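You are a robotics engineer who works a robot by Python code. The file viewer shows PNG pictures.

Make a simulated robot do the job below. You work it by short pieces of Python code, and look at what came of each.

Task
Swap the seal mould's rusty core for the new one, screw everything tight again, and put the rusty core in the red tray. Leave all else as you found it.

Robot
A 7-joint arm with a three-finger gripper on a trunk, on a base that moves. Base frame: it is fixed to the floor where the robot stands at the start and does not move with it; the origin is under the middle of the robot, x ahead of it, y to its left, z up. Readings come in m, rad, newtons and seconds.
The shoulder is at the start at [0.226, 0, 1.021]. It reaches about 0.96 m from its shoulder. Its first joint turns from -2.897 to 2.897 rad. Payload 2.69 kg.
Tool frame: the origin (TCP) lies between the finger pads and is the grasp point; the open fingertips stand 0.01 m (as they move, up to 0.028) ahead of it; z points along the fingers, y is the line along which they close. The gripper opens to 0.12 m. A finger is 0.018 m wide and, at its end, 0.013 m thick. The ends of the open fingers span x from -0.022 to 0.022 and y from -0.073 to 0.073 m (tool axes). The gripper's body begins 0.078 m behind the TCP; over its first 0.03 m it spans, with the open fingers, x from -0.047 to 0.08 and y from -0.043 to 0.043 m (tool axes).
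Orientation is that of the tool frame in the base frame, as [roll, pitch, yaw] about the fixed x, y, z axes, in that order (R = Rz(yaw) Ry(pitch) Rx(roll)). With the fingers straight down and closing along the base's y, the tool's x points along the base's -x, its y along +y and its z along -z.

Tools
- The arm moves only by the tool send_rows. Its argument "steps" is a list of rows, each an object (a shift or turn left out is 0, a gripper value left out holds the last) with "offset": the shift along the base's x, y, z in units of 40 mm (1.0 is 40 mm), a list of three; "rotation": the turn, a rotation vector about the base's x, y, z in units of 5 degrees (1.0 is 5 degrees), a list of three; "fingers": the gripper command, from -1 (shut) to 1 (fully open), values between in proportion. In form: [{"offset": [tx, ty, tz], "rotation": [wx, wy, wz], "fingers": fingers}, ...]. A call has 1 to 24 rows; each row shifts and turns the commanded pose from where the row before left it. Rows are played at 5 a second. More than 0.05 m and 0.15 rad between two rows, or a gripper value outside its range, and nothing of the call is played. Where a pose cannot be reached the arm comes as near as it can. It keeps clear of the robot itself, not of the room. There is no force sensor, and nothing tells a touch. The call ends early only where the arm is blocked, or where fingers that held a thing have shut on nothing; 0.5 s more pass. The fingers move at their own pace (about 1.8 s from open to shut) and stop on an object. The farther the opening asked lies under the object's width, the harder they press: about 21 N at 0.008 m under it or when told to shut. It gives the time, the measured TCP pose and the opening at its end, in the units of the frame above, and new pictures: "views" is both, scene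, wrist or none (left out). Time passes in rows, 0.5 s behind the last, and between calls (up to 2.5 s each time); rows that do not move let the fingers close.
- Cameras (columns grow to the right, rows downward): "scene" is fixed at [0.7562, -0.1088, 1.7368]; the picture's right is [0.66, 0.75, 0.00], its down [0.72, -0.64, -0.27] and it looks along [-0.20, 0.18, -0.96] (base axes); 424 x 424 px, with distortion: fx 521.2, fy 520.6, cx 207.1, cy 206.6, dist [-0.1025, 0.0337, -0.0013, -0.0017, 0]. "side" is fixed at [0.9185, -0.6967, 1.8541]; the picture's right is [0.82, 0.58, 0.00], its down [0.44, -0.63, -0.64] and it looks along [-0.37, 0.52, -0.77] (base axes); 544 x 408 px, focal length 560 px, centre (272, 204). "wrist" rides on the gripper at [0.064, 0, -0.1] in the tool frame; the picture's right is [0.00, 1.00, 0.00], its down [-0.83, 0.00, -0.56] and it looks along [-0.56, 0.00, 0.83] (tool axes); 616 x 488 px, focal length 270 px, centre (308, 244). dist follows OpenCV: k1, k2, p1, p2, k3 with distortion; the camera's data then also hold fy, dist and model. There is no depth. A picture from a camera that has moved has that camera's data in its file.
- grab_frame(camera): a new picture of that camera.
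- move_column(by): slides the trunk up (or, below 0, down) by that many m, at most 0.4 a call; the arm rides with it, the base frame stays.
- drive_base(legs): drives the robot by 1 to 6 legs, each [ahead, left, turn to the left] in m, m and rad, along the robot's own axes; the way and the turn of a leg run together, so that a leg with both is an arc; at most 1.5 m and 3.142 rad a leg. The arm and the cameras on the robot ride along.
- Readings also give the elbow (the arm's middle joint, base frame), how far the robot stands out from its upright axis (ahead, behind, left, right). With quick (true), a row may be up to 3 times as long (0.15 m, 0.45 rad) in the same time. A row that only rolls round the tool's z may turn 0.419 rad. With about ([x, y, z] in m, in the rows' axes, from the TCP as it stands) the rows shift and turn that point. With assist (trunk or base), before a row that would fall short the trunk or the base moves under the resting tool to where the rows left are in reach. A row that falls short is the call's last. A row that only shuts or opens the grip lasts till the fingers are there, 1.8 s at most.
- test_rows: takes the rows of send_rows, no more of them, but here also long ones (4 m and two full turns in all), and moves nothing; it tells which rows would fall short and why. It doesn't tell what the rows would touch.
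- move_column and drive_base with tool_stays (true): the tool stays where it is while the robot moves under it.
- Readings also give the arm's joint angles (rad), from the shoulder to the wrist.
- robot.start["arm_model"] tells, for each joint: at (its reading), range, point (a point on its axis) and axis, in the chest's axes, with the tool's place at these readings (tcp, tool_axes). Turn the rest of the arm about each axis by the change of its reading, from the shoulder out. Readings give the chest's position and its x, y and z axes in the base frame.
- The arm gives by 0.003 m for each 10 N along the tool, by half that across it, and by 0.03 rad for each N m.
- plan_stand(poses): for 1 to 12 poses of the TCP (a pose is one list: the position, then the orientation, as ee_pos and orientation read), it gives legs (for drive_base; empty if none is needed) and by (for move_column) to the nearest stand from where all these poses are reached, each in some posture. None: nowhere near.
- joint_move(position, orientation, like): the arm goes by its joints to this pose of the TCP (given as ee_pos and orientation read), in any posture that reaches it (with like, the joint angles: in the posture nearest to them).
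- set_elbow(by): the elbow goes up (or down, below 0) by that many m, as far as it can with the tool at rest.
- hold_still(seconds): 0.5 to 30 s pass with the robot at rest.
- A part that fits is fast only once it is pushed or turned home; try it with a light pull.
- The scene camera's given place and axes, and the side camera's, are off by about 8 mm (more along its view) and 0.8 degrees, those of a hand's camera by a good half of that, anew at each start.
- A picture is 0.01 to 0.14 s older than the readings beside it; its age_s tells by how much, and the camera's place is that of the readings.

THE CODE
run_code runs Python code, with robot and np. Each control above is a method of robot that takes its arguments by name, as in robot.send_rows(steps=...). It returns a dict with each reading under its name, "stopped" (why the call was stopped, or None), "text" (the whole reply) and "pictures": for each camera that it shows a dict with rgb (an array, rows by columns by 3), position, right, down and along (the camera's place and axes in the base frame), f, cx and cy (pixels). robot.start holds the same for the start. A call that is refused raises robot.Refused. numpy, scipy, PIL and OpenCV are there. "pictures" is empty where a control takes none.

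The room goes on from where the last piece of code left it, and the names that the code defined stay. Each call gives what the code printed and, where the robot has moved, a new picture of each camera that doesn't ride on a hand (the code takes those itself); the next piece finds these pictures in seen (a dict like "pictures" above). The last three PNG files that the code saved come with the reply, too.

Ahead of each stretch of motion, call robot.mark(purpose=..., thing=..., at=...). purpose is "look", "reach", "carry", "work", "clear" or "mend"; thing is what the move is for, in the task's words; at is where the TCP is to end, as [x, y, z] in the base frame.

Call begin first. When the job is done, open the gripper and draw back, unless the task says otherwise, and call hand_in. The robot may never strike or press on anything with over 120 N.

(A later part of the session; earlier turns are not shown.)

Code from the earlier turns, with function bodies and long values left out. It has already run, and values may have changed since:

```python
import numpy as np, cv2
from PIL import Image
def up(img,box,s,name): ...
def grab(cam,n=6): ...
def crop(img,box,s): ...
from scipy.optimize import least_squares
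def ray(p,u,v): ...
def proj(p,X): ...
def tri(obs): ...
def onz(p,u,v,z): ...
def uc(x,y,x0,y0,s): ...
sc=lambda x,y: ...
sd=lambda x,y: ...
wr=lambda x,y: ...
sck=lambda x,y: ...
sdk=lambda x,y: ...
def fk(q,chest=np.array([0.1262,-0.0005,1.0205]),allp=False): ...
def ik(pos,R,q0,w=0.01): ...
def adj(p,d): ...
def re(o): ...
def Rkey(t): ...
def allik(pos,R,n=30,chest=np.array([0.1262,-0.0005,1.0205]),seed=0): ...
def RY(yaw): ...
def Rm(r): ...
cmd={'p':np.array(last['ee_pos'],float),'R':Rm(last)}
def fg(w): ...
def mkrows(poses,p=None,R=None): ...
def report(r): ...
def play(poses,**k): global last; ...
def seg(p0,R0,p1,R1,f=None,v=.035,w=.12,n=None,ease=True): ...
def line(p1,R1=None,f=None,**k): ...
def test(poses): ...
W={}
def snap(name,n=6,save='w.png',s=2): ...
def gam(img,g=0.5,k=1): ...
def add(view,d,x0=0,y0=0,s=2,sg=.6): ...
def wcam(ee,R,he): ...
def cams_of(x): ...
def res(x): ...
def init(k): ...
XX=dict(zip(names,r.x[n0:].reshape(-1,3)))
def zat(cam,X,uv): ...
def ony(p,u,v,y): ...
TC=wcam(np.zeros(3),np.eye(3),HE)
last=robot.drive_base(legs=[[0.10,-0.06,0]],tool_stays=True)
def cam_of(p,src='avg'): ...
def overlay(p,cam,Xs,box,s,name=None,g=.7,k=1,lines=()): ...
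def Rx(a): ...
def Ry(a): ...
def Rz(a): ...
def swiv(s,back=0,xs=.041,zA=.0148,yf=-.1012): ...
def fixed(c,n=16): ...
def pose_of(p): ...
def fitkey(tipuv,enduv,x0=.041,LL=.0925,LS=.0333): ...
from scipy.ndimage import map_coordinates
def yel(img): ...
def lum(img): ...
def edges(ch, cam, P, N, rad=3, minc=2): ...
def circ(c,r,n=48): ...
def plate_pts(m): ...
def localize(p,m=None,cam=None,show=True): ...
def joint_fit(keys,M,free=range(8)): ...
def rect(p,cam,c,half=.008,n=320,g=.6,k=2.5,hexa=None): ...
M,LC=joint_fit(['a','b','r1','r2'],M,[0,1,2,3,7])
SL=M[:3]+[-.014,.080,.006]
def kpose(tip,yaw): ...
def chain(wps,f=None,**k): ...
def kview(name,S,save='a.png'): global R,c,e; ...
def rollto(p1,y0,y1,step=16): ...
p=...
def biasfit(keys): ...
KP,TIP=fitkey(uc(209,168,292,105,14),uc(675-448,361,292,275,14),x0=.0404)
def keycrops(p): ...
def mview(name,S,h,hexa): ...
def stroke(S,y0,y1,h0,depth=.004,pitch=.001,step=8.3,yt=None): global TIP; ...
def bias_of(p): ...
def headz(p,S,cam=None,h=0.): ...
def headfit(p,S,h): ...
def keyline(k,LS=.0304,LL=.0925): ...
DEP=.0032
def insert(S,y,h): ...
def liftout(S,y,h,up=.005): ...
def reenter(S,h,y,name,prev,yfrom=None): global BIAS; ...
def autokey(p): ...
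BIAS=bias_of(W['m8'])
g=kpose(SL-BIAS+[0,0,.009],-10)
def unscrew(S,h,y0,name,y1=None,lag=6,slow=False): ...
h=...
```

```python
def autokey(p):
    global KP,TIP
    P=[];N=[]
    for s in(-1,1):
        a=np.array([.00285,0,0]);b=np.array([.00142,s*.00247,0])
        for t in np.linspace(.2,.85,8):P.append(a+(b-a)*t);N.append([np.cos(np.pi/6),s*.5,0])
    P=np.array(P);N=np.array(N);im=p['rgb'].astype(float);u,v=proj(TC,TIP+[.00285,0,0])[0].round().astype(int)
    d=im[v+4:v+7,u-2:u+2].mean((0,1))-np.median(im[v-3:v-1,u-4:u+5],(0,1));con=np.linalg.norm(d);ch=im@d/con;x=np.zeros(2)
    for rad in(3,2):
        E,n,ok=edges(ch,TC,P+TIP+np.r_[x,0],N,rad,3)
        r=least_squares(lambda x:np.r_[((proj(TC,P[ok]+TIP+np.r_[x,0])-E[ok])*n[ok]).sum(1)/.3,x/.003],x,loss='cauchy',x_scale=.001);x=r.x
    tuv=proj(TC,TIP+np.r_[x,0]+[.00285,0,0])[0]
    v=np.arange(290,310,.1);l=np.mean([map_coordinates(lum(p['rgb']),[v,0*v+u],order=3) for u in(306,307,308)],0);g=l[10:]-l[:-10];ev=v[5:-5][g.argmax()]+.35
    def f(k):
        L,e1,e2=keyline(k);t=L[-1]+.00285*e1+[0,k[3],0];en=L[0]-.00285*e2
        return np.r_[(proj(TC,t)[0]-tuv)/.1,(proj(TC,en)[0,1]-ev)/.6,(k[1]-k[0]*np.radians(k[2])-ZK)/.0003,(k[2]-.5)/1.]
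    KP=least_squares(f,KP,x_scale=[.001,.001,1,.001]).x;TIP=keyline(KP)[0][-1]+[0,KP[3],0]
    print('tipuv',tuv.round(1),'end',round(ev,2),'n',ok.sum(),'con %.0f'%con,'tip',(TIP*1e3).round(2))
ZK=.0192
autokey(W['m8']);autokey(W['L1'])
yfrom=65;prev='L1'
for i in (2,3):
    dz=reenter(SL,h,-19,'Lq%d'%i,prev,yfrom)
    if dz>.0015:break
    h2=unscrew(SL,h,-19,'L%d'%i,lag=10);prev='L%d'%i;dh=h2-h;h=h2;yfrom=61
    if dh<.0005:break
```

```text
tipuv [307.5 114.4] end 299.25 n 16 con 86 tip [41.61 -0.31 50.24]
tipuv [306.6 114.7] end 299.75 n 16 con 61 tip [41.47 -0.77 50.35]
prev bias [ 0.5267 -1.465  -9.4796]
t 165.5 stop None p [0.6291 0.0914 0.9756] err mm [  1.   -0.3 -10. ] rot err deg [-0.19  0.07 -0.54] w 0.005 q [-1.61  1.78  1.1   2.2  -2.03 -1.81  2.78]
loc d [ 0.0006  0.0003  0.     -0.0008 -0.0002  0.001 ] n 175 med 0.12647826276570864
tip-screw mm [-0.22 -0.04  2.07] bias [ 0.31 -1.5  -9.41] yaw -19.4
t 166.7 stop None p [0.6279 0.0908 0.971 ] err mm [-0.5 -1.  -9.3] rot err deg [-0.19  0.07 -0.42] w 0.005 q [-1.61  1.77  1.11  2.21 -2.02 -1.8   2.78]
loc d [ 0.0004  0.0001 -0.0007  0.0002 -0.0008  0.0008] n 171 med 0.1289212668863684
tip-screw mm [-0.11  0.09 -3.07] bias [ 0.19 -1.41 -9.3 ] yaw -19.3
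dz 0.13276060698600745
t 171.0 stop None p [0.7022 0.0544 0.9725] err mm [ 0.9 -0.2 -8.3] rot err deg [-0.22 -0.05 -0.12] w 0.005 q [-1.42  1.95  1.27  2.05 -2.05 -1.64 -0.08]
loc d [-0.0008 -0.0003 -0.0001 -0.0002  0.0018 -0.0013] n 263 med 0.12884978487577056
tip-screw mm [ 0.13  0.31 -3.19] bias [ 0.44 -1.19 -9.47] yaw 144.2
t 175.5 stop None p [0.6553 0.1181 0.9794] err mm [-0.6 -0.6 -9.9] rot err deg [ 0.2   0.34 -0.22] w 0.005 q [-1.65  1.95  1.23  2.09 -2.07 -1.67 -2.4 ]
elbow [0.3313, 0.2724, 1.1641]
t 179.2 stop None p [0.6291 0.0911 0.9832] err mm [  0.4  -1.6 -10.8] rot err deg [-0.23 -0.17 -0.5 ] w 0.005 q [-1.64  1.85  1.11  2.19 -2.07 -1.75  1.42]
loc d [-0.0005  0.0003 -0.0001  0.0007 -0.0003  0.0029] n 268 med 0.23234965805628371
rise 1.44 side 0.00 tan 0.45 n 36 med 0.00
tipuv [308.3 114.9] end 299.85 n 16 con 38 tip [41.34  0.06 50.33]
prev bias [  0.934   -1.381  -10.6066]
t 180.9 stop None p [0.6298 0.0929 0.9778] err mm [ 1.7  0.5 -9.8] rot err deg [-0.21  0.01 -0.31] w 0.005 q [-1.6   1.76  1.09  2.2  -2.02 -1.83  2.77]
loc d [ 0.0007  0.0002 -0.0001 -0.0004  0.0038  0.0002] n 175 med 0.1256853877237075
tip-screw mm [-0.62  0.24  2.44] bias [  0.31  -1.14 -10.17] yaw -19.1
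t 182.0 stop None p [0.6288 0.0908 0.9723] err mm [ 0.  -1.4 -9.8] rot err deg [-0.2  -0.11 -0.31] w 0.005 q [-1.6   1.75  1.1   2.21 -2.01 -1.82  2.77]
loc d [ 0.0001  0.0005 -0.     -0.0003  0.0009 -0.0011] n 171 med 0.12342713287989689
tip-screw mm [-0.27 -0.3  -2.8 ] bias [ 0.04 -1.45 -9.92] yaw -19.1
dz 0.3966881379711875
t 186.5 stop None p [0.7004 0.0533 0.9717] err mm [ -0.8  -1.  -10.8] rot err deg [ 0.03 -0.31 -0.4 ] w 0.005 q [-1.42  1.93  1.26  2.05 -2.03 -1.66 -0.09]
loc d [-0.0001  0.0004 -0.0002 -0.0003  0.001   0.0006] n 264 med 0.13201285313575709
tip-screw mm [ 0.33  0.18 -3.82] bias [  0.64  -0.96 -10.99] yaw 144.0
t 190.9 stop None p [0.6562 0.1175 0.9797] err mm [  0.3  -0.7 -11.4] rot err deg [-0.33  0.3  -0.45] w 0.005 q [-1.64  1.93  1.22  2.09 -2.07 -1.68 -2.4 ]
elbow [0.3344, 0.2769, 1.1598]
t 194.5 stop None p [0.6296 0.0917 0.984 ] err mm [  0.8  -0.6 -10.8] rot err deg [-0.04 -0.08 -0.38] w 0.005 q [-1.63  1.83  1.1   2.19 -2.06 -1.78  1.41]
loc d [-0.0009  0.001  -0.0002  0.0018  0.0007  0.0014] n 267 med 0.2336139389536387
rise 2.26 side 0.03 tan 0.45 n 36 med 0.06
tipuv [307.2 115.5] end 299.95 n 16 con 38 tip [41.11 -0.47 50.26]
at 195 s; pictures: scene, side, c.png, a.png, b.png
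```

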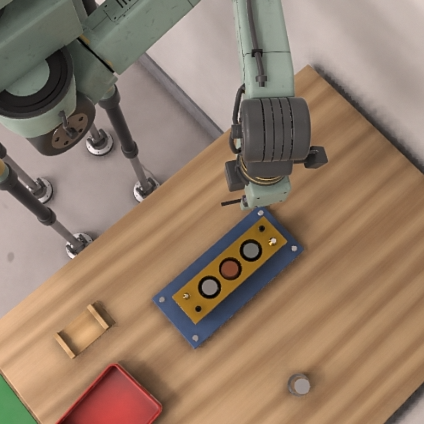

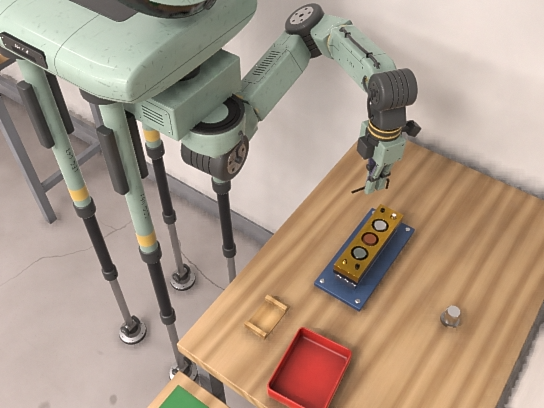

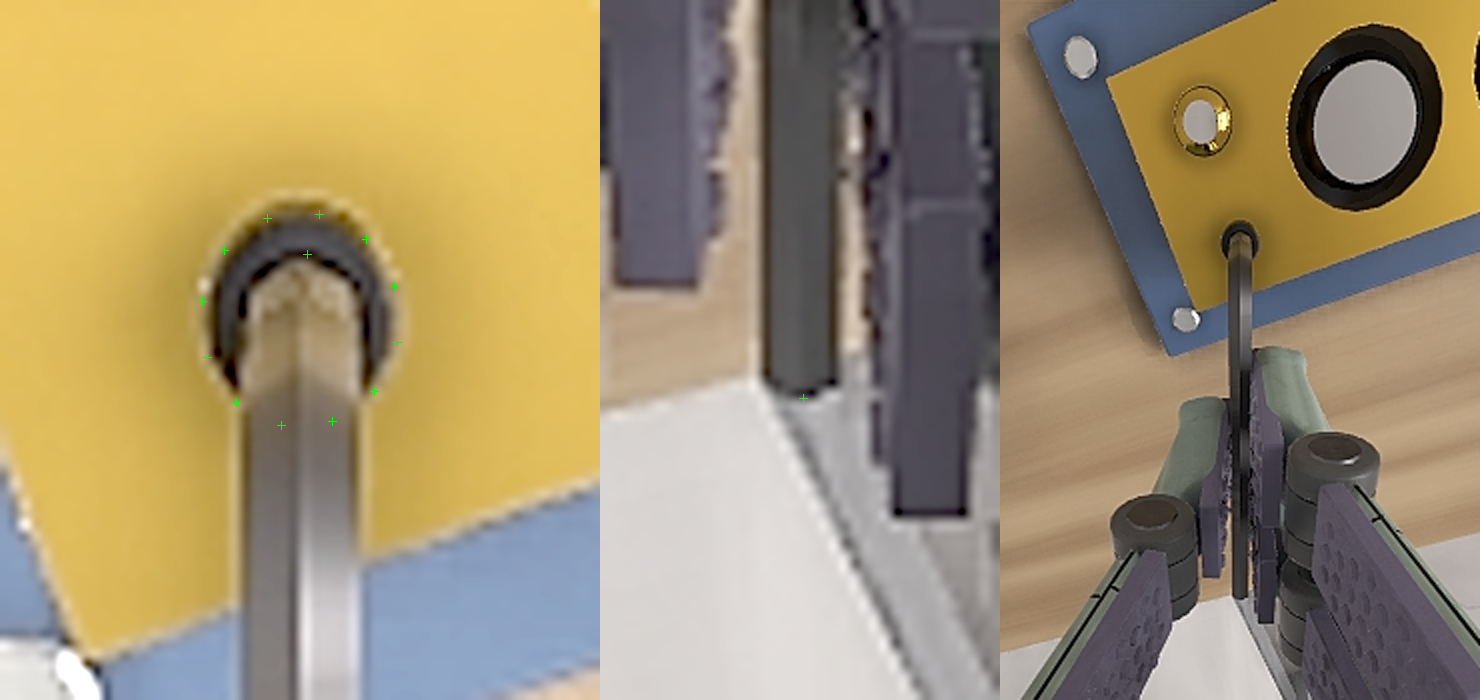

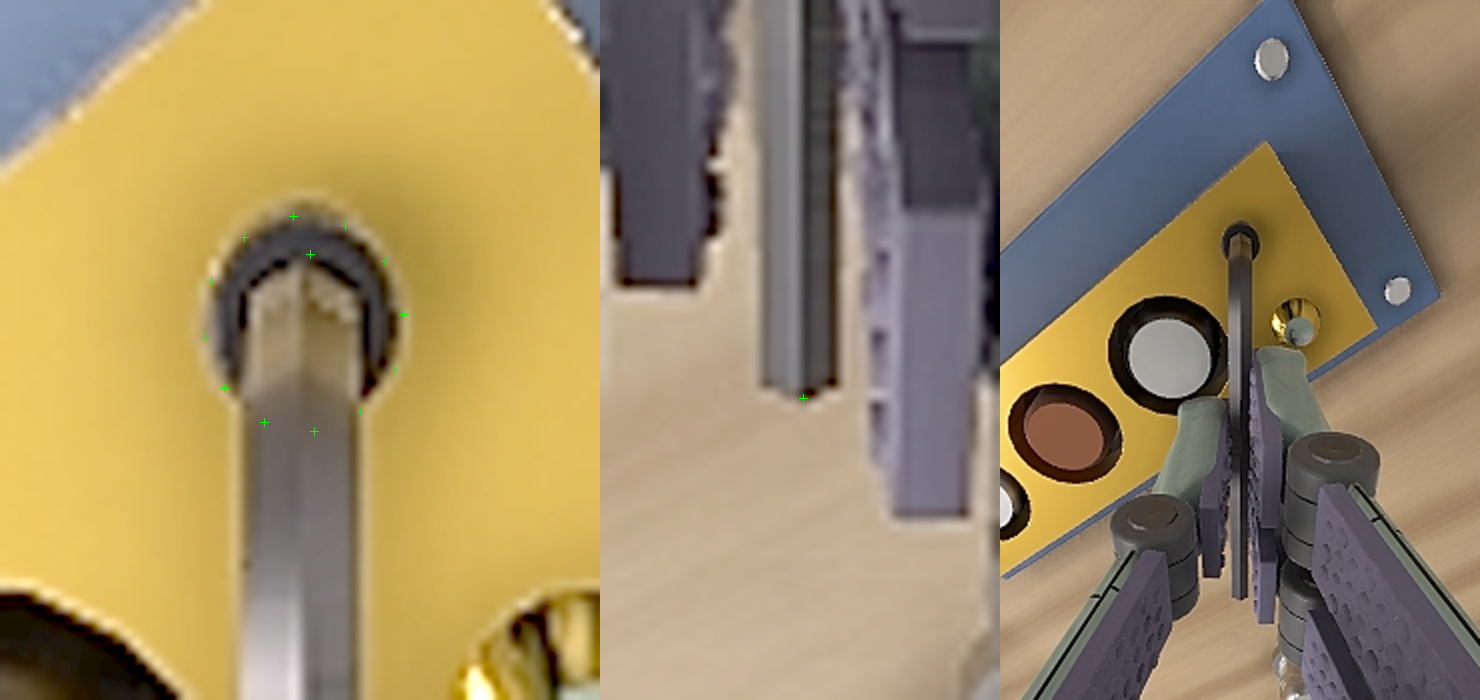

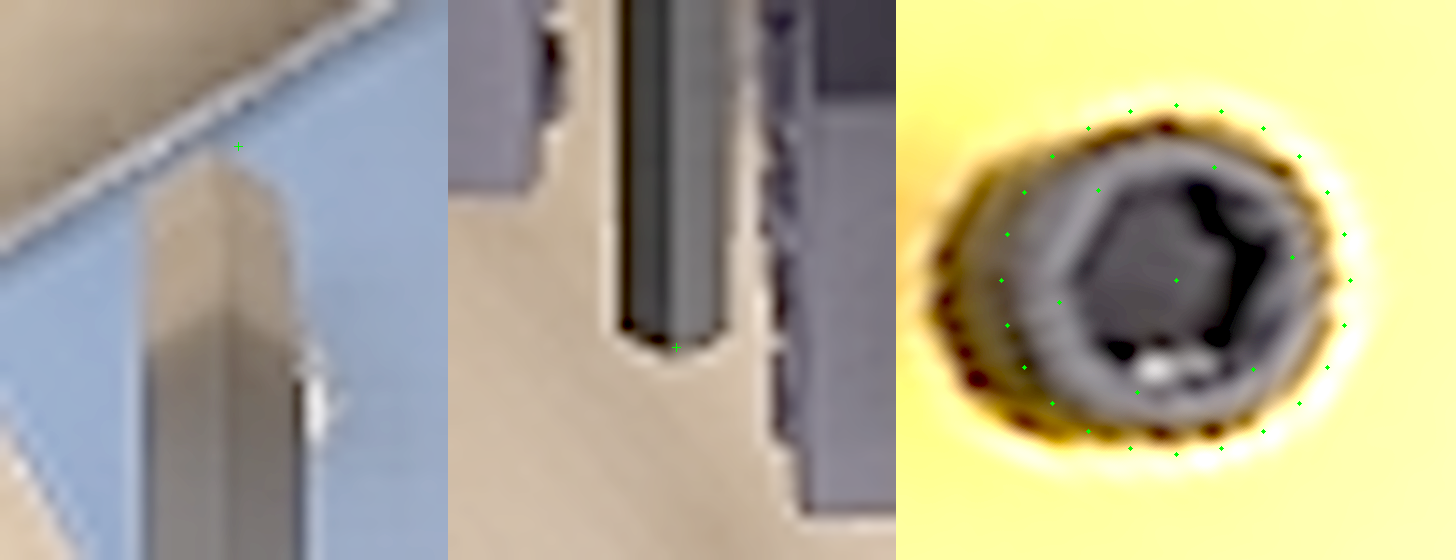

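```python
for i in (4,5,6):
    dz=reenter(SL,h,-20,'Lq%d'%i,prev,yfrom)
    if dz>.0015:break
    y1=291
    if i==6 and test([kpose(SL-BIAS,y) for y in np.linspace(-10,319,22)]):y1=319
    h2=unscrew(SL,h,-20,'L%d'%i,y1,lag=11);prev='L%d'%i;dh=h2-h;h=h2;yfrom=y1-311+80
    if dh<.0005:break
print(i,yfrom)
```

```text
prev bias [  0.5059  -0.7835 -10.7321]
t 196.5 stop None p [0.6286 0.0893 0.9776] err mm [ -0.2  -2.6 -10.8] rot err deg [-0.25  0.09 -0.45] w 0.005 q [-1.62  1.81  1.11  2.2  -2.05 -1.78  2.81]
loc d [-0.0002  0.0005 -0.0004  0.0002 -0.0007  0.0005] n 176 med 0.12445436213725612
tip-screw mm [-0.45 -1.51  2.19] bias [  0.06  -2.29 -10.54] yaw -20.3
t 197.7 stop None p [0.6299 0.0927 0.972 ] err mm [  0.6  -0.7 -11.1] rot err deg [-0.29 -0.02 -0.34] w 0.005 q [-1.62  1.8   1.12  2.2  -2.03 -1.78  2.81]
loc d [ 0.0004  0.0006 -0.001   0.0001  0.0001  0.0016] n 172 med 0.12305617918261735
tip-screw mm [-0.15  0.36 -2.78] bias [ -0.1   -1.93 -10.19] yaw -20.3
dz 0.41870564872503735
t 202.0 stop None p [0.7009 0.0544 0.9715] err mm [ -0.2  -0.9 -12.1] rot err deg [ 0.13 -0.17 -0.39] w 0.005 q [-1.41  1.92  1.25  2.05 -2.03 -1.67 -0.08]
loc d [ 0.0002  0.0002 -0.0011 -0.      0.0001  0.0013] n 268 med 0.12970627192598924
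tip-screw mm [ 0.55  1.45 -2.88] bias [  0.6   -0.84 -10.34] yaw 143.4
t 206.5 stop None p [0.6558 0.1184 0.9804] err mm [ -0.4  -0.8 -11.7] rot err deg [ 0.05  0.04 -0.45] w 0.005 q [-1.64  1.92  1.21  2.09 -2.06 -1.69 -2.4 ]
elbow [0.3342, 0.273, 1.1569]
t 210.2 stop None p [0.6297 0.0922 0.9834] err mm [  0.2  -1.8 -11.6] rot err deg [-0.03 -0.16 -0.36] w 0.005 q [-1.63  1.82  1.1   2.19 -2.05 -1.78  1.43]
loc d [-0.0002  0.0012 -0.0008  0.003   0.0013  0.0025] n 265 med 0.2440730587306649
rise 3.09 side -0.01 tan 0.44 n 36 med 0.12
tipuv [307.4 115.7] end 300.75 n 16 con 32 tip [40.96 -0.38 50.49]
prev bias [  0.5616  -2.3111 -11.3124]
t 211.9 stop None p [0.628  0.0924 0.9784] err mm [ -0.9  -1.1 -11.7] rot err deg [-0.12  0.11 -0.4 ] w 0.005 q [-1.61  1.79  1.1   2.2  -2.04 -1.81  2.81]
loc d [ 0.0001 -0.     -0.0012  0.0002  0.0001  0.0018] n 173 med 0.12521744256114367
tip-screw mm [-1.03  0.28  2.77] bias [ -0.47  -2.04 -10.55] yaw -20.3
t 213.1 stop None p [0.6303 0.092  0.9732] err mm [  0.3  -1.2 -11.2] rot err deg [-0.16 -0.   -0.28] w 0.005 q [-1.61  1.78  1.11  2.2  -2.03 -1.8   2.8 ]
loc d [ 0.0001  0.0007 -0.0001 -0.0006  0.0016  0.0002] n 173 med 0.130887749878212
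tip-screw mm [-0.04  0.2  -3.17] bias [ -0.5   -1.83 -10.77] yaw -20.1
dz 0.028127025373877665
t 217.5 stop None p [0.7016 0.0535 0.9732] err mm [  0.1  -1.6 -11.6] rot err deg [ 0.13  0.12 -0.33] w 0.005 q [-1.4   1.91  1.25  2.05 -2.02 -1.69 -0.09]
loc d [-0.0002  0.0003 -0.0005  0.0017  0.0011  0.0016] n 264 med 0.13142764162256215
tip-screw mm [ 0.68  0.81 -3.65] bias [  0.22  -1.22 -11.31] yaw 143.4
t 222.0 stop None p [0.6551 0.1166 0.9815] err mm [ -1.7  -2.2 -11.9] rot err deg [ 0.03 -0.09 -0.57] w 0.005 q [-1.64  1.92  1.2   2.09 -2.05 -1.7  -2.41]
elbow [0.3357, 0.2754, 1.1551]
t 225.7 stop None p [0.6303 0.0906 0.9831] err mm [  0.1  -3.1 -12.4] rot err deg [-0.08 -0.26 -0.64] w 0.005 q [-1.62  1.81  1.1   2.19 -2.05 -1.79  1.42]
loc d [-0.0008  0.0002  0.0001  0.0012 -0.0011  0.0025] n 264 med 0.18865396389595648
rise 4.06 side -0.00 tan 0.44 n 36 med 0.01
tipuv [307.4 115.7] end 300.75 n 16 con 55 tip [40.97 -0.36 50.49]
prev bias [  0.1333  -2.7858 -12.0819]
t 227.4 stop None p [0.6274 0.0907 0.9799] err mm [ -2.   -3.3 -11.9] rot err deg [-0.14  0.05 -0.51] w 0.005 q [-1.61  1.78  1.09  2.2  -2.04 -1.82  2.8 ]
loc d [-0.0001 -0.0009 -0.0007  0.001   0.0007  0.0025] n 174 med 0.1260730997666589
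tip-screw mm [-1.41 -0.28  1.6 ] bias [ -1.27  -3.07 -12.48] yaw -20.4
t 228.4 stop None p [0.6291 0.0907 0.9757] err mm [ -1.7  -3.5 -11.2] rot err deg [-0.18 -0.06 -0.4 ] w 0.005 q [-1.61  1.77  1.1   2.2  -2.02 -1.81  2.8 ]
loc d [-0.0007  0.0001 -0.0009  0.0003  0.0009  0.0004] n 173 med 0.12352081492802756
tip-screw mm [-0.1  -0.08 -1.48] bias [ -1.37  -3.15 -10.63] yaw -20.2
dz 1.7153515570202948
6 60
at 228 s; pictures: scene, side, a.png, b.png, c.png
```

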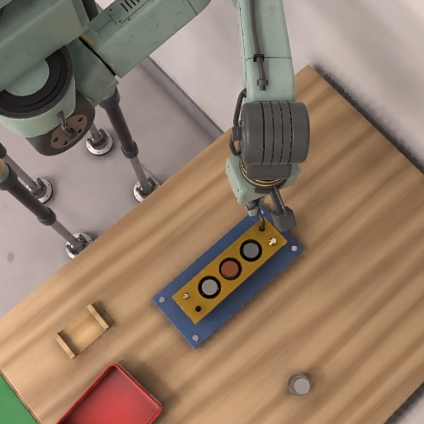

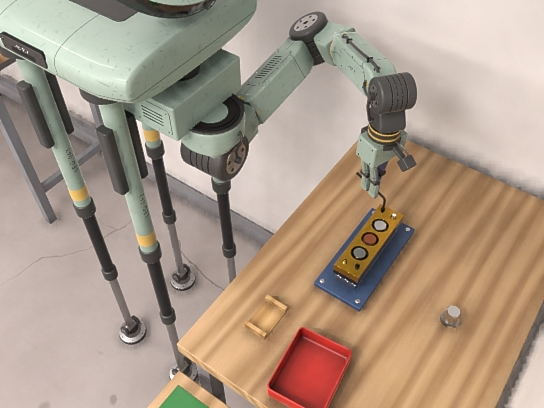

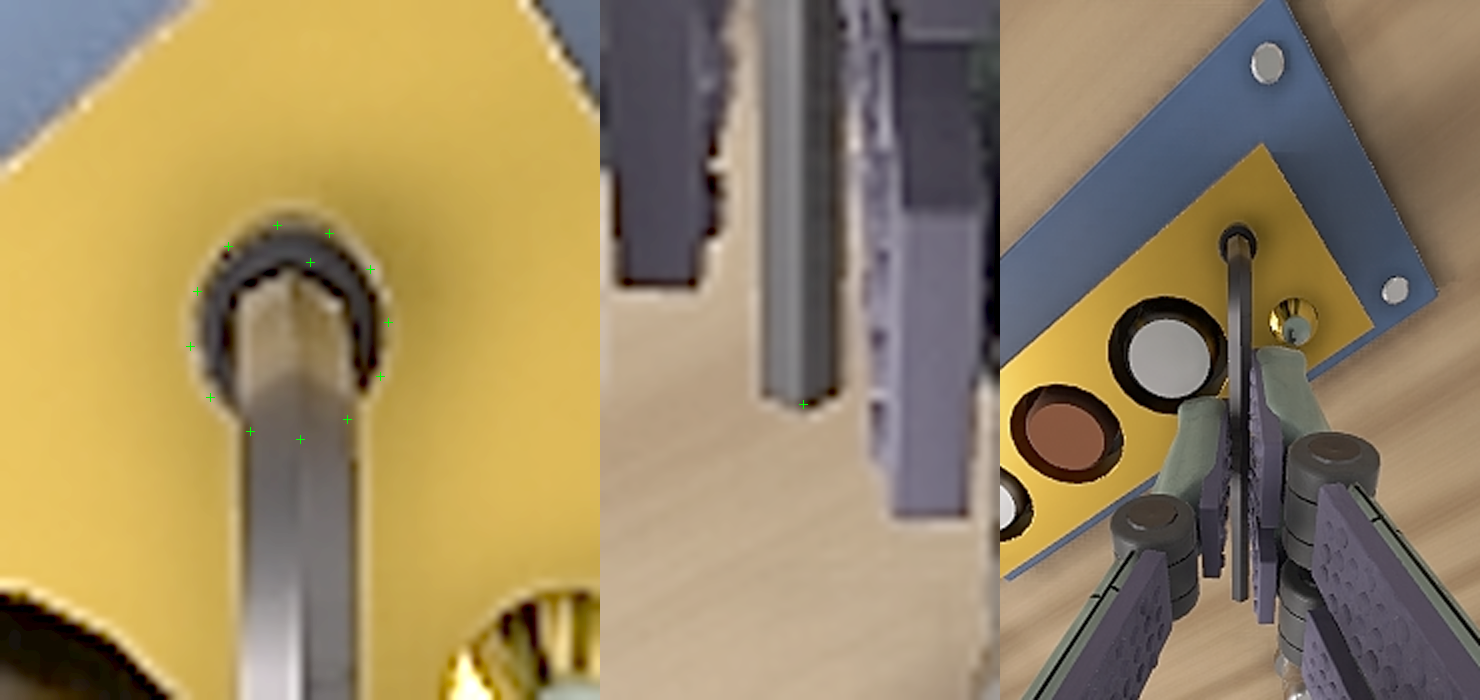

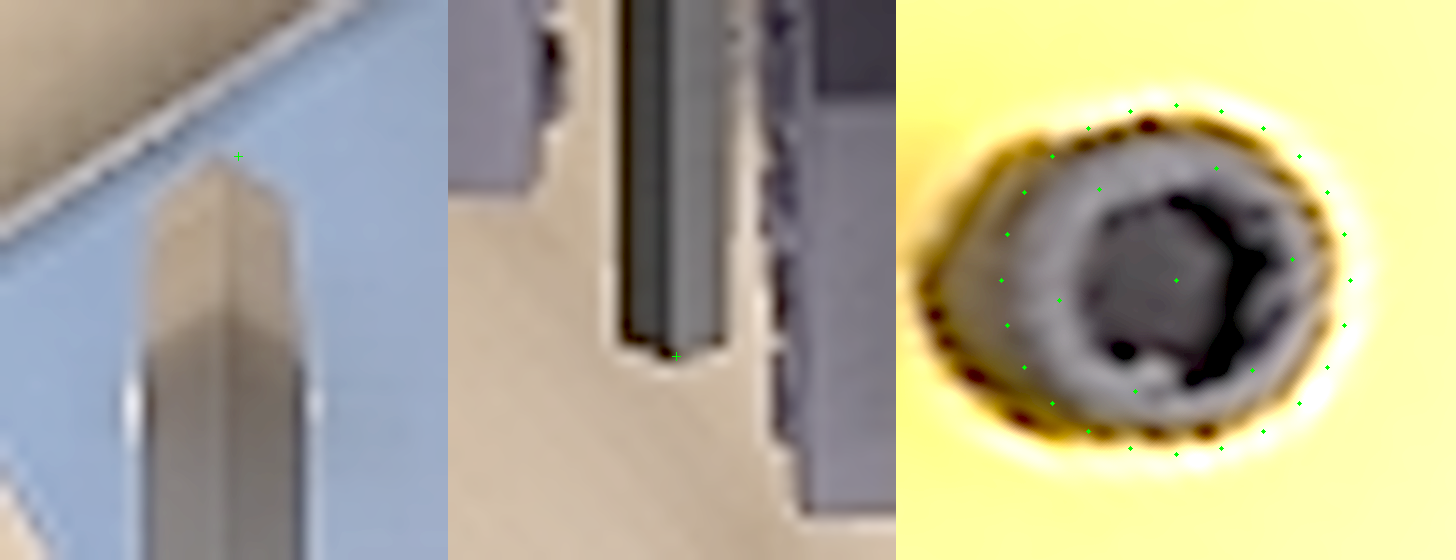

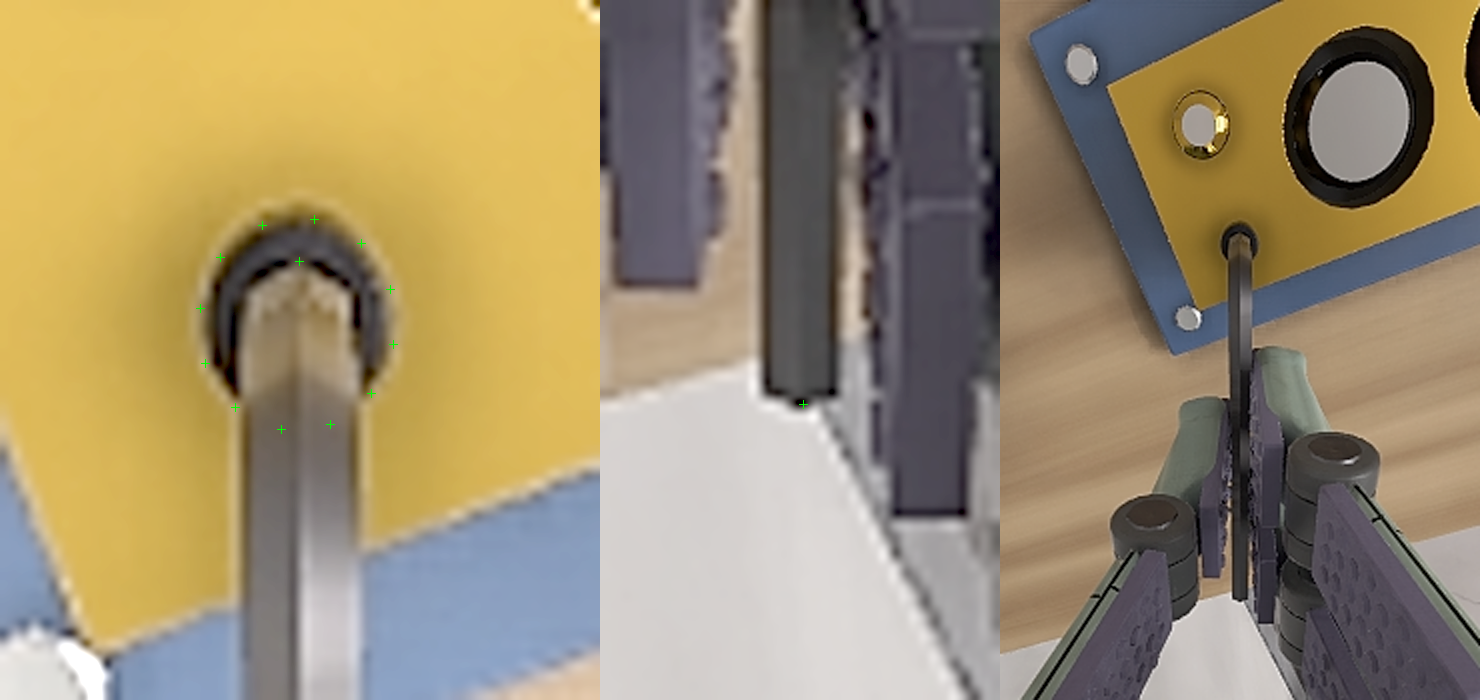

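```python
BIAS[2]+=.0004
y1=319 if test([kpose(SL-BIAS,y) for y in np.linspace(-10,319,22)]) else 305
h=unscrew(SL,h,-20,'L6',y1,lag=9);yfrom=y1-309+80;print(y1)
```

```text
every row is in reach
t 232.8 stop None p [0.7018 0.0545 0.975 ] err mm [ -1.2  -2.6 -11.9] rot err deg [ 0.24  0.18 -0.35] w 0.005 q [-1.41  1.94  1.26  2.04 -2.04 -1.66 -0.1 ]
loc d [-0.0005  0.0003 -0.0002  0.0009  0.002   0.001 ] n 273 med 0.1323205385785099
tip-screw mm [ 0.56  0.85 -3.54] bias [ -0.71  -2.22 -12.34] yaw 145.2
t 237.9 stop None p [0.6386 0.108  0.9823] err mm [ -2.   -1.7 -13.2] rot err deg [-0.15 -0.02 -0.44] w 0.005 q [-1.68  1.94  1.18  2.14 -2.09 -1.68 -2.91]
elbow [0.3241, 0.27, 1.1624]
t 241.6 stop None p [0.6274 0.0715 0.984 ] err mm [ -1.6  -2.1 -13.2] rot err deg [-0.06 -0.09 -0.56] w 0.005 q [-1.59  1.82  1.09  2.22 -2.07 -1.78  0.83]
loc d [-0.0005  0.0008  0.0004 -0.0003  0.0001  0.0035] n 128 med 0.11637920247896548
rise 4.97 side -0.25 tan 0.44 n 36 med 0.06
tipuv [308. 115.] end 300.75 n 16 con 60 tip [41.26 -0.09 50.6 ]
319
at 242 s; pictures: scene, side, a.png, b.png
```

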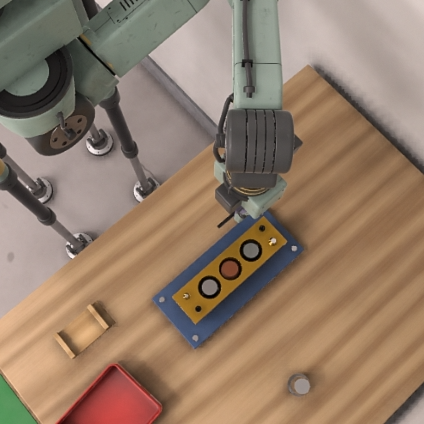

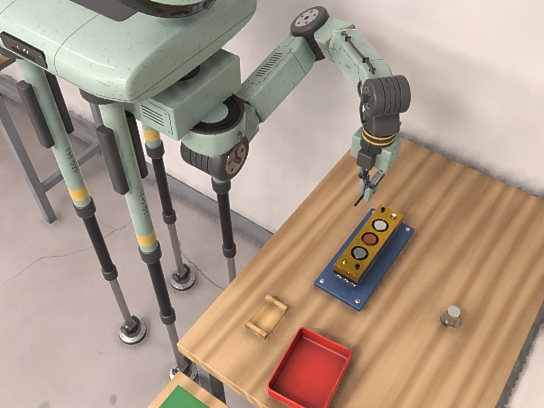

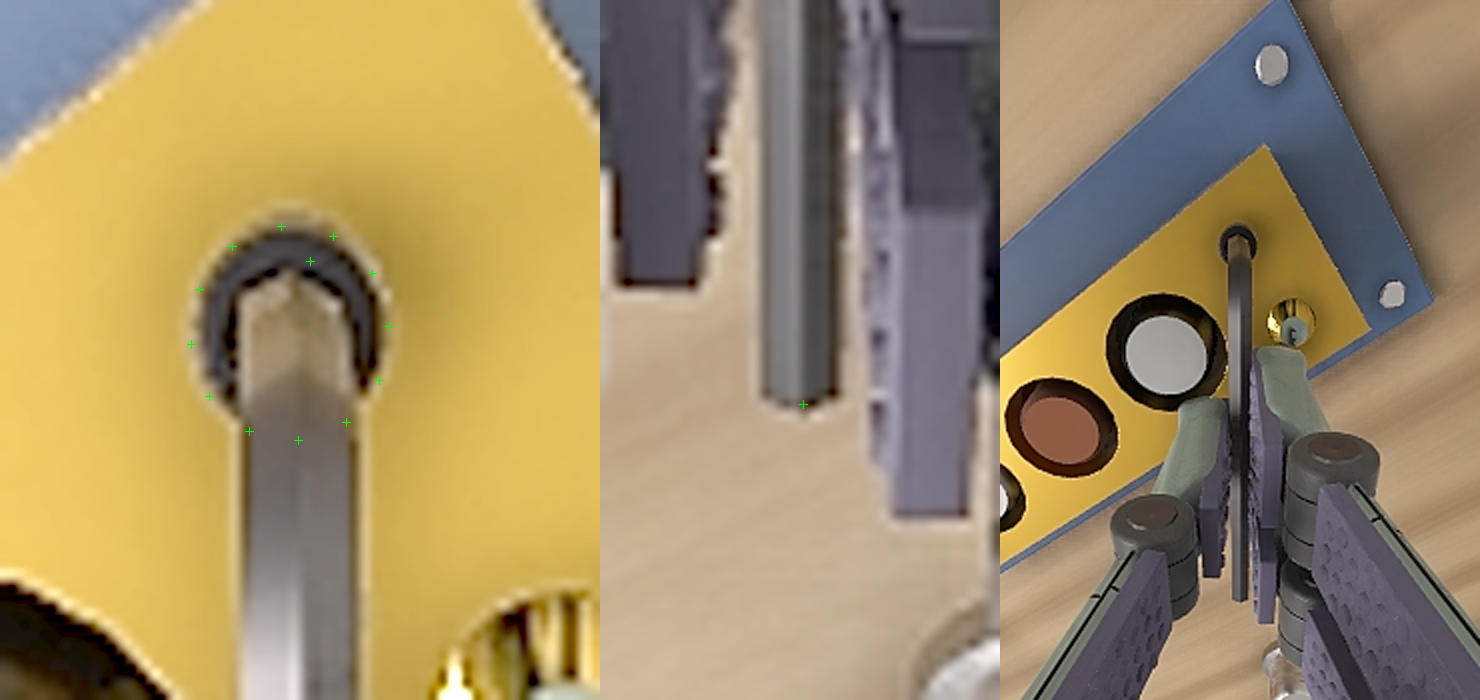

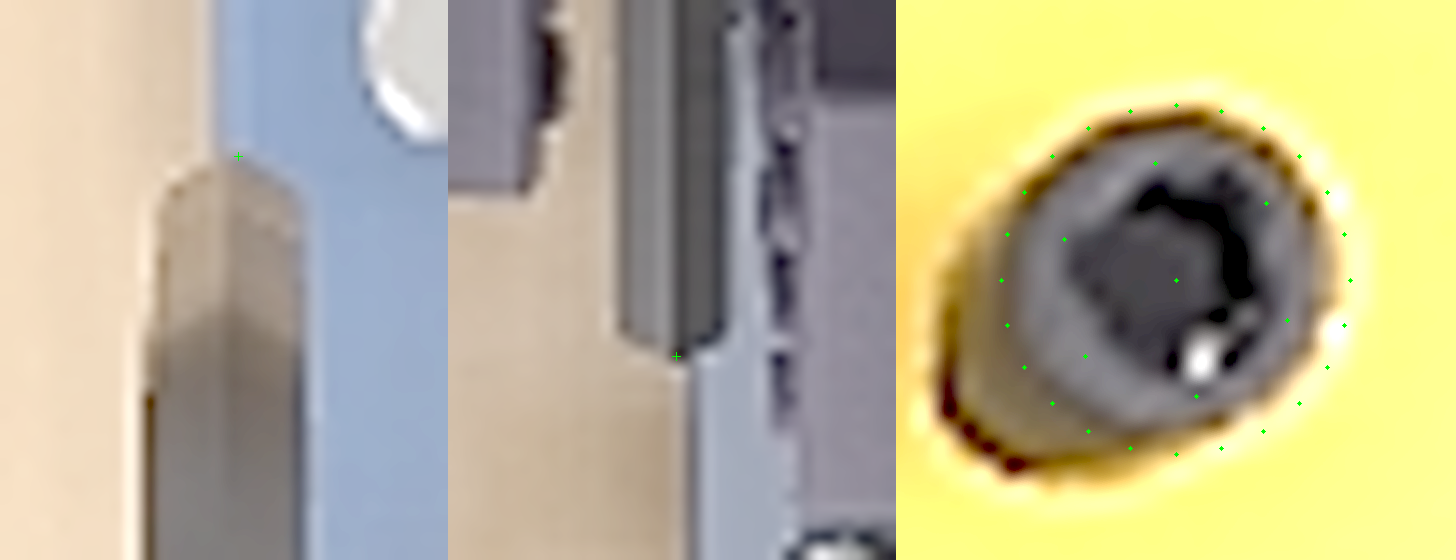

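```python
h=.0047
dz=reenter(SL,h,14,'Lq7','L6',90)
if dz<.002:
    ps=stroke(SL,14,145,h,depth=DEP,yt=.0002,pitch=0);play(ps);kview('L7s',SL+[0,0,h]);print(headfit(W['L7s'],SL,h),headfit(W['L6s'],SL,h))
```

```text
prev bias [ -0.7255  -3.2845 -13.7627]
t 243.2 stop None p [0.628  0.0669 0.9808] err mm [ -0.8  -3.8 -13.4] rot err deg [ 0.04 -0.05 -0.42] w 0.005 q [-1.6   1.86  1.11  2.22 -2.09 -1.74  2.17]
loc d [-0.0008  0.0002 -0.0008  0.     -0.0006  0.0035] n 263 med 0.1250346833743002
tip-screw mm [-0.07  0.53  2.65] bias [ -0.8   -2.76 -13.12] yaw 13.6
t 244.6 stop None p [0.6282 0.0677 0.9752] err mm [ -0.7  -2.5 -13.4] rot err deg [-0.09 -0.02 -0.36] w 0.005 q [-1.6   1.85  1.12  2.24 -2.08 -1.73  2.16]
loc d [-0.     -0.0003 -0.0002 -0.0001  0.0014  0.0018] n 261 med 0.12552749670262858
tip-screw mm [-0.18 -0.01 -3.12] bias [ -0.98  -2.77 -13.25] yaw 13.8
dz 0.08252623128557346
t 248.3 stop None p [0.7014 0.0529 0.9755] err mm [ -1.2  -3.5 -13.1] rot err deg [ 0.08 -0.34 -0.44] w 0.005 q [-1.41  1.91  1.24  2.05 -2.02 -1.69 -0.11]
loc d [ 0.     -0.0007 -0.0002  0.0009  0.0014  0.0008] n 269 med 0.12794082140131738
tip-screw mm [-0.26  0.37 -2.93] bias [ -1.06  -2.39 -13.07] yaw 144.7
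(array([-0.05, -0.22,  4.71]), np.float64(0.9756)) (array([-0.36, -0.05,  4.66]), np.float64(0.9744))
at 248 s; pictures: scene, side, c.png, a.png
```

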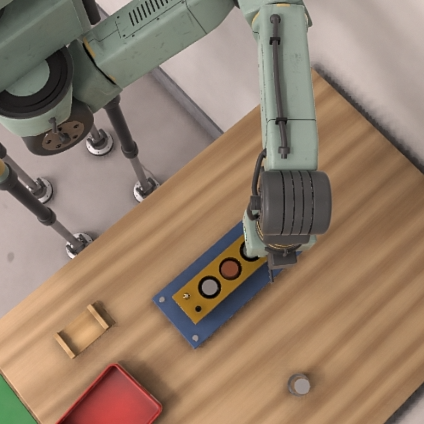

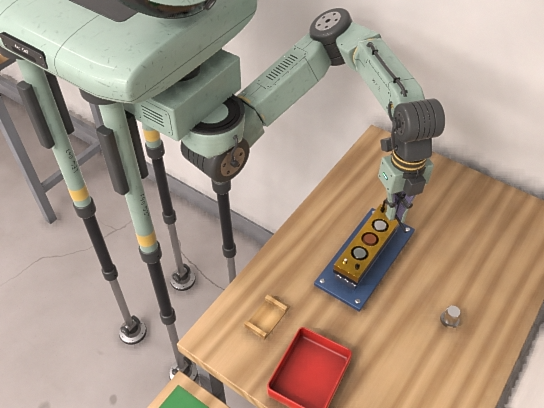

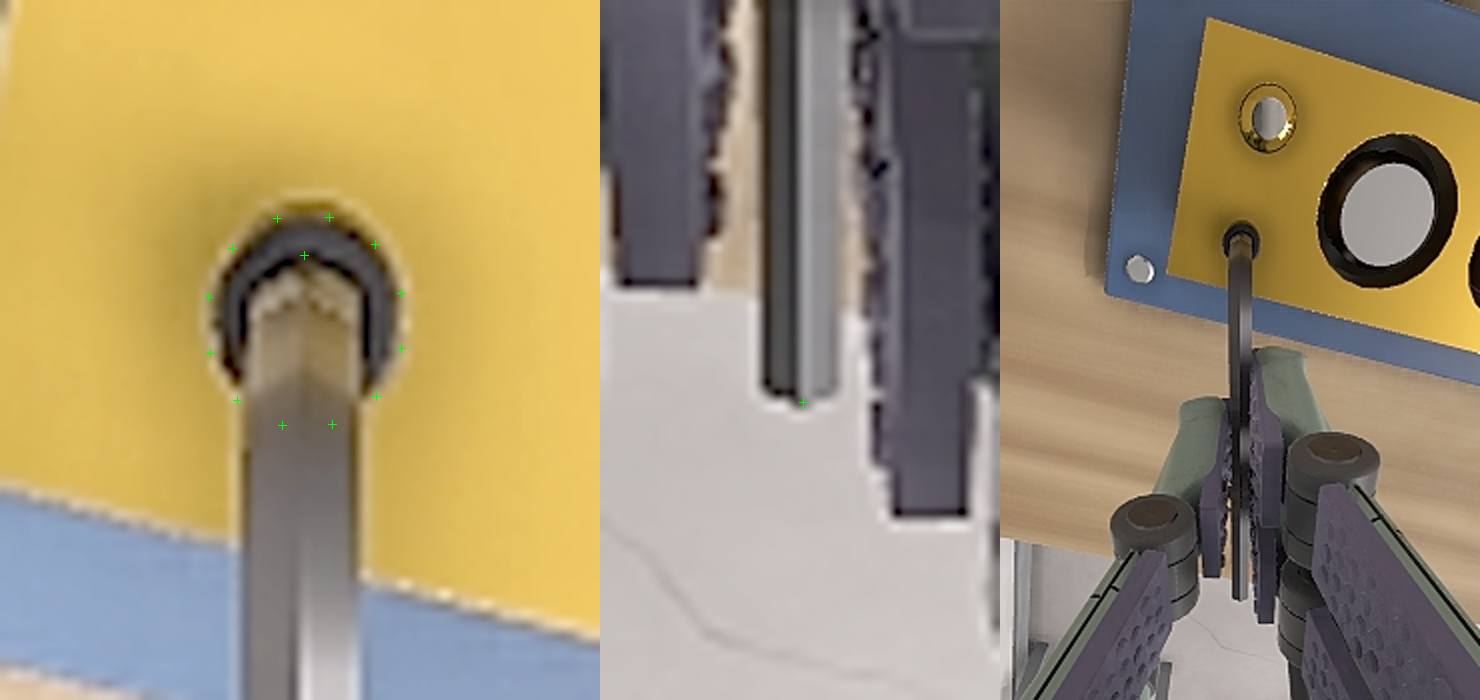

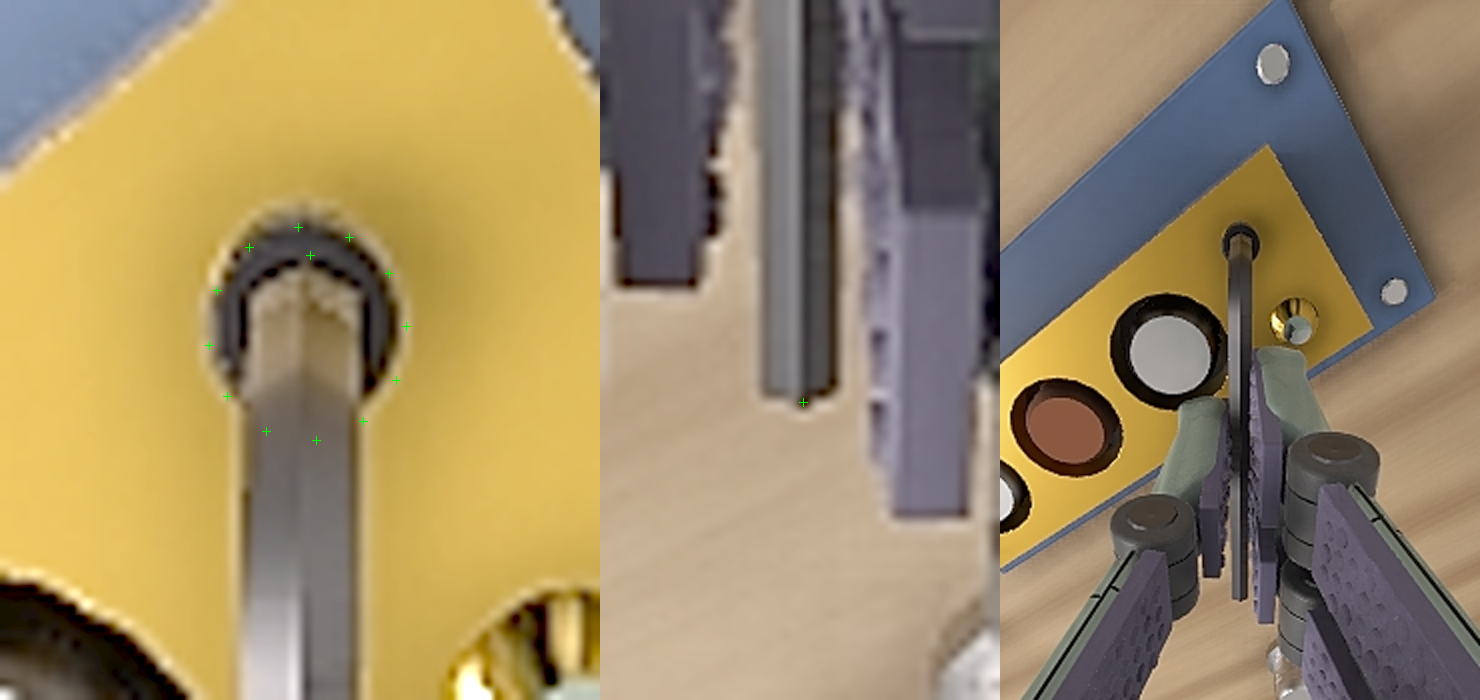

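```python
def rebase(b):
    global BIAS
    cmd['p']=cmd['p']+b;BIAS=np.zeros(3)
rebase(np.array([-.001,-.0026,-.0131]))
robot.mark(purpose='carry',thing='hex key',at=[.5772,-.2418,.887])
play(liftout(SL,141,h))
def unswiv(ph,back=0):
    a=np.radians(ph);A=np.array([.6585,M[1]+.098-.024*np.cos(a)+.0026*np.sin(a)+back,M[2]+.024*np.sin(a)+.0026*np.cos(a)])
    return (A-RY(0)@np.array([TIP[0],0,.0195]),RY(0),-1)
g=unswiv(90,.004)
play(rollto(np.r_[g[0][:2],.985],141,0),quick=True)
h=mview('L8',SL,.0047,15);autokey(W['L8']);print(bias_of(W['L8'])*1e3)
```

```text
t 249.2 stop None p [0.6989 0.0503 0.9834] err mm [-1.2 -1.1 -0.1] rot err deg [ 0.18 -0.29 -0.63] w 0.005 q [-1.4   1.91  1.22  2.04 -2.03 -1.71 -0.04]
t 251.7 stop None p [0.6163 0.1021 0.986 ] err mm [-0.9  0.   1. ] rot err deg [-0.09 -0.23 -0.52] w 0.005 q [-1.68  1.81  1.08  2.21 -2.06 -1.79  2.5 ]
loc d [-0.     -0.0004  0.0006  0.0003  0.0003 -0.0004] n 195 med 0.14925589461089778
rise 6.69 side 0.07 tan 0.17 n 36 med 0.12
tipuv [307.9 115. ] end 300.65 n 16 con 61 tip [41.26 -0.13 50.57]
[-0.3112 -0.9471  0.1115]
at 252 s; pictures: scene, side, b.png
```

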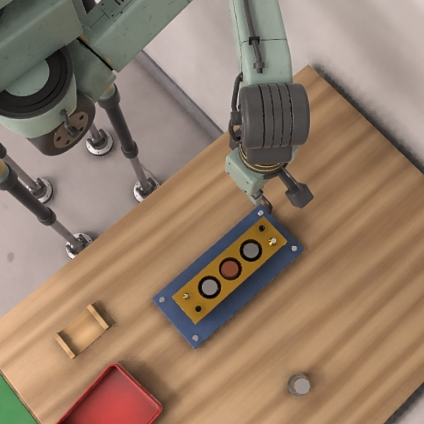

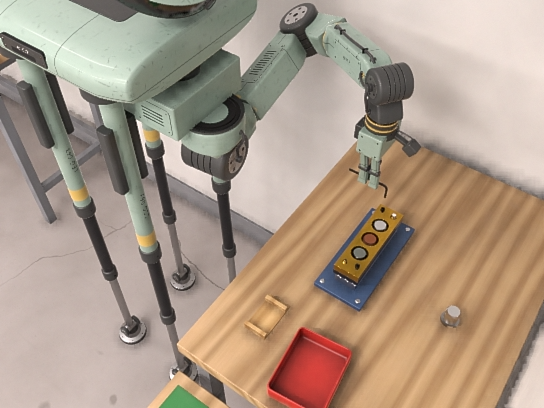

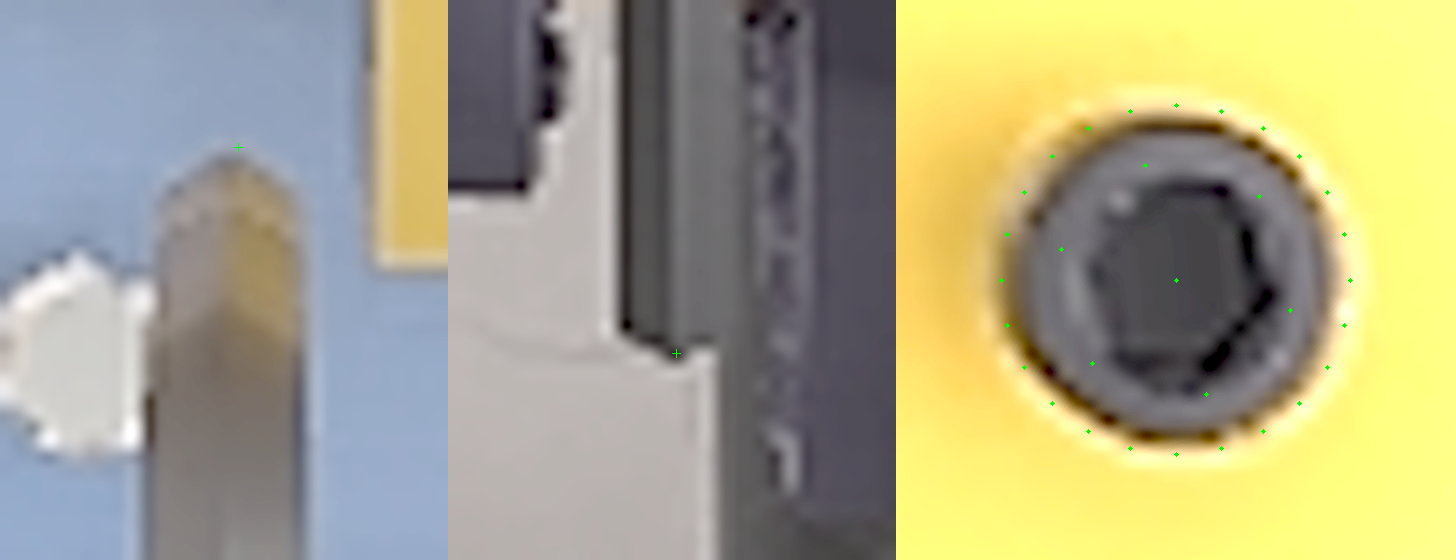

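```python
rebase(bias_of(W['L8']))
ps=chain([unswiv(90,.002)],v=.012,ease=False)+[unswiv(a) for a in np.linspace(90,35,9)]
play(ps);snap('u1',save=None)
a=ps[-1][0]
ps=[(a+[0,-.001,.008],RY(0),-1),(a+[-.008,-.008,.018],RY(0),-1),(a+[-.022,-.03,.02],RY(-5),-1)]
ps+=seg(ps[-1][0],RY(-5),[.5772,-.2418,.915],RY(-90),-1,v=.03,w=.13)[1:]
if test(ps):play(ps)
p=snap('u2',save=None)
Image.fromarray(np.hstack([gam(crop(W['u1']['rgb'],(200,85,380,320),4),.7),overlay(p,cam_of(p),XX.values(),(200,85,380,320),4)])).save('a.png')
```

```text
t 254.5 stop None p [0.6175 0.0773 0.9526] err mm [ 0.3 -0.   0. ] rot err deg [-0.15 -0.23 -0.52] w 0.005 q [-1.64  1.79  1.14  2.29 -2.02 -1.73  2.42]
every row is in reach
Traceback (most recent call last):
  File "code52", line 8, in <module>
    if test(ps):play(ps)
                ~~~~^^^^
  File "code7", line 21, in play
    r=robot.send_rows(steps=mkrows(ch),**k);last=r
Refused: row 4 steps farther than a row can; nothing moved
at 254 s; pictures: scene, side
```

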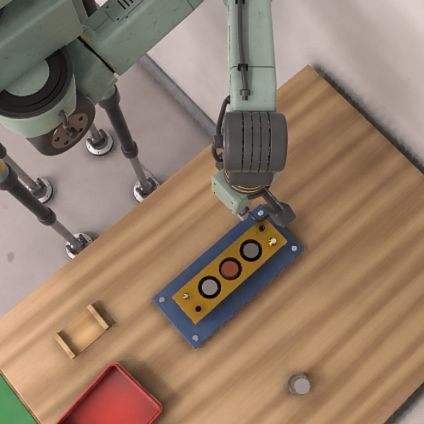

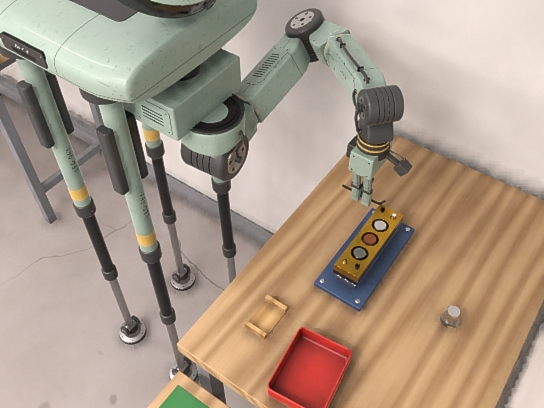

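```python
ps=[(a+[0,-.001,.008],RY(0),-1),(a+[-.008,-.008,.018],RY(0),-1),(a+[-.022,-.03,.02],RY(-5),-1)]
ps+=seg(ps[-1][0],RY(-5),[.5772,-.2418,.915],RY(-90),-1,v=.03,w=.13)
if test(ps):play(ps)
p=snap('u2',save=None)
Image.fromarray(np.hstack([gam(crop(W['u1']['rgb'],(200,85,380,320),4),.7),overlay(p,cam_of(p),XX.values(),(200,85,380,320),4)])).save('a.png')
```

```text
every row is in reach
t 258.1 stop None p [ 0.5768 -0.2411  0.9138] err mm [-0.4  0.7 -1.2] rot err deg [-0.   -0.03 -0.41] w 0.005 q [-0.62  1.8   1.23  2.37 -1.97 -1.63  2.91]
at 258 s; pictures: scene, side, a.png
```

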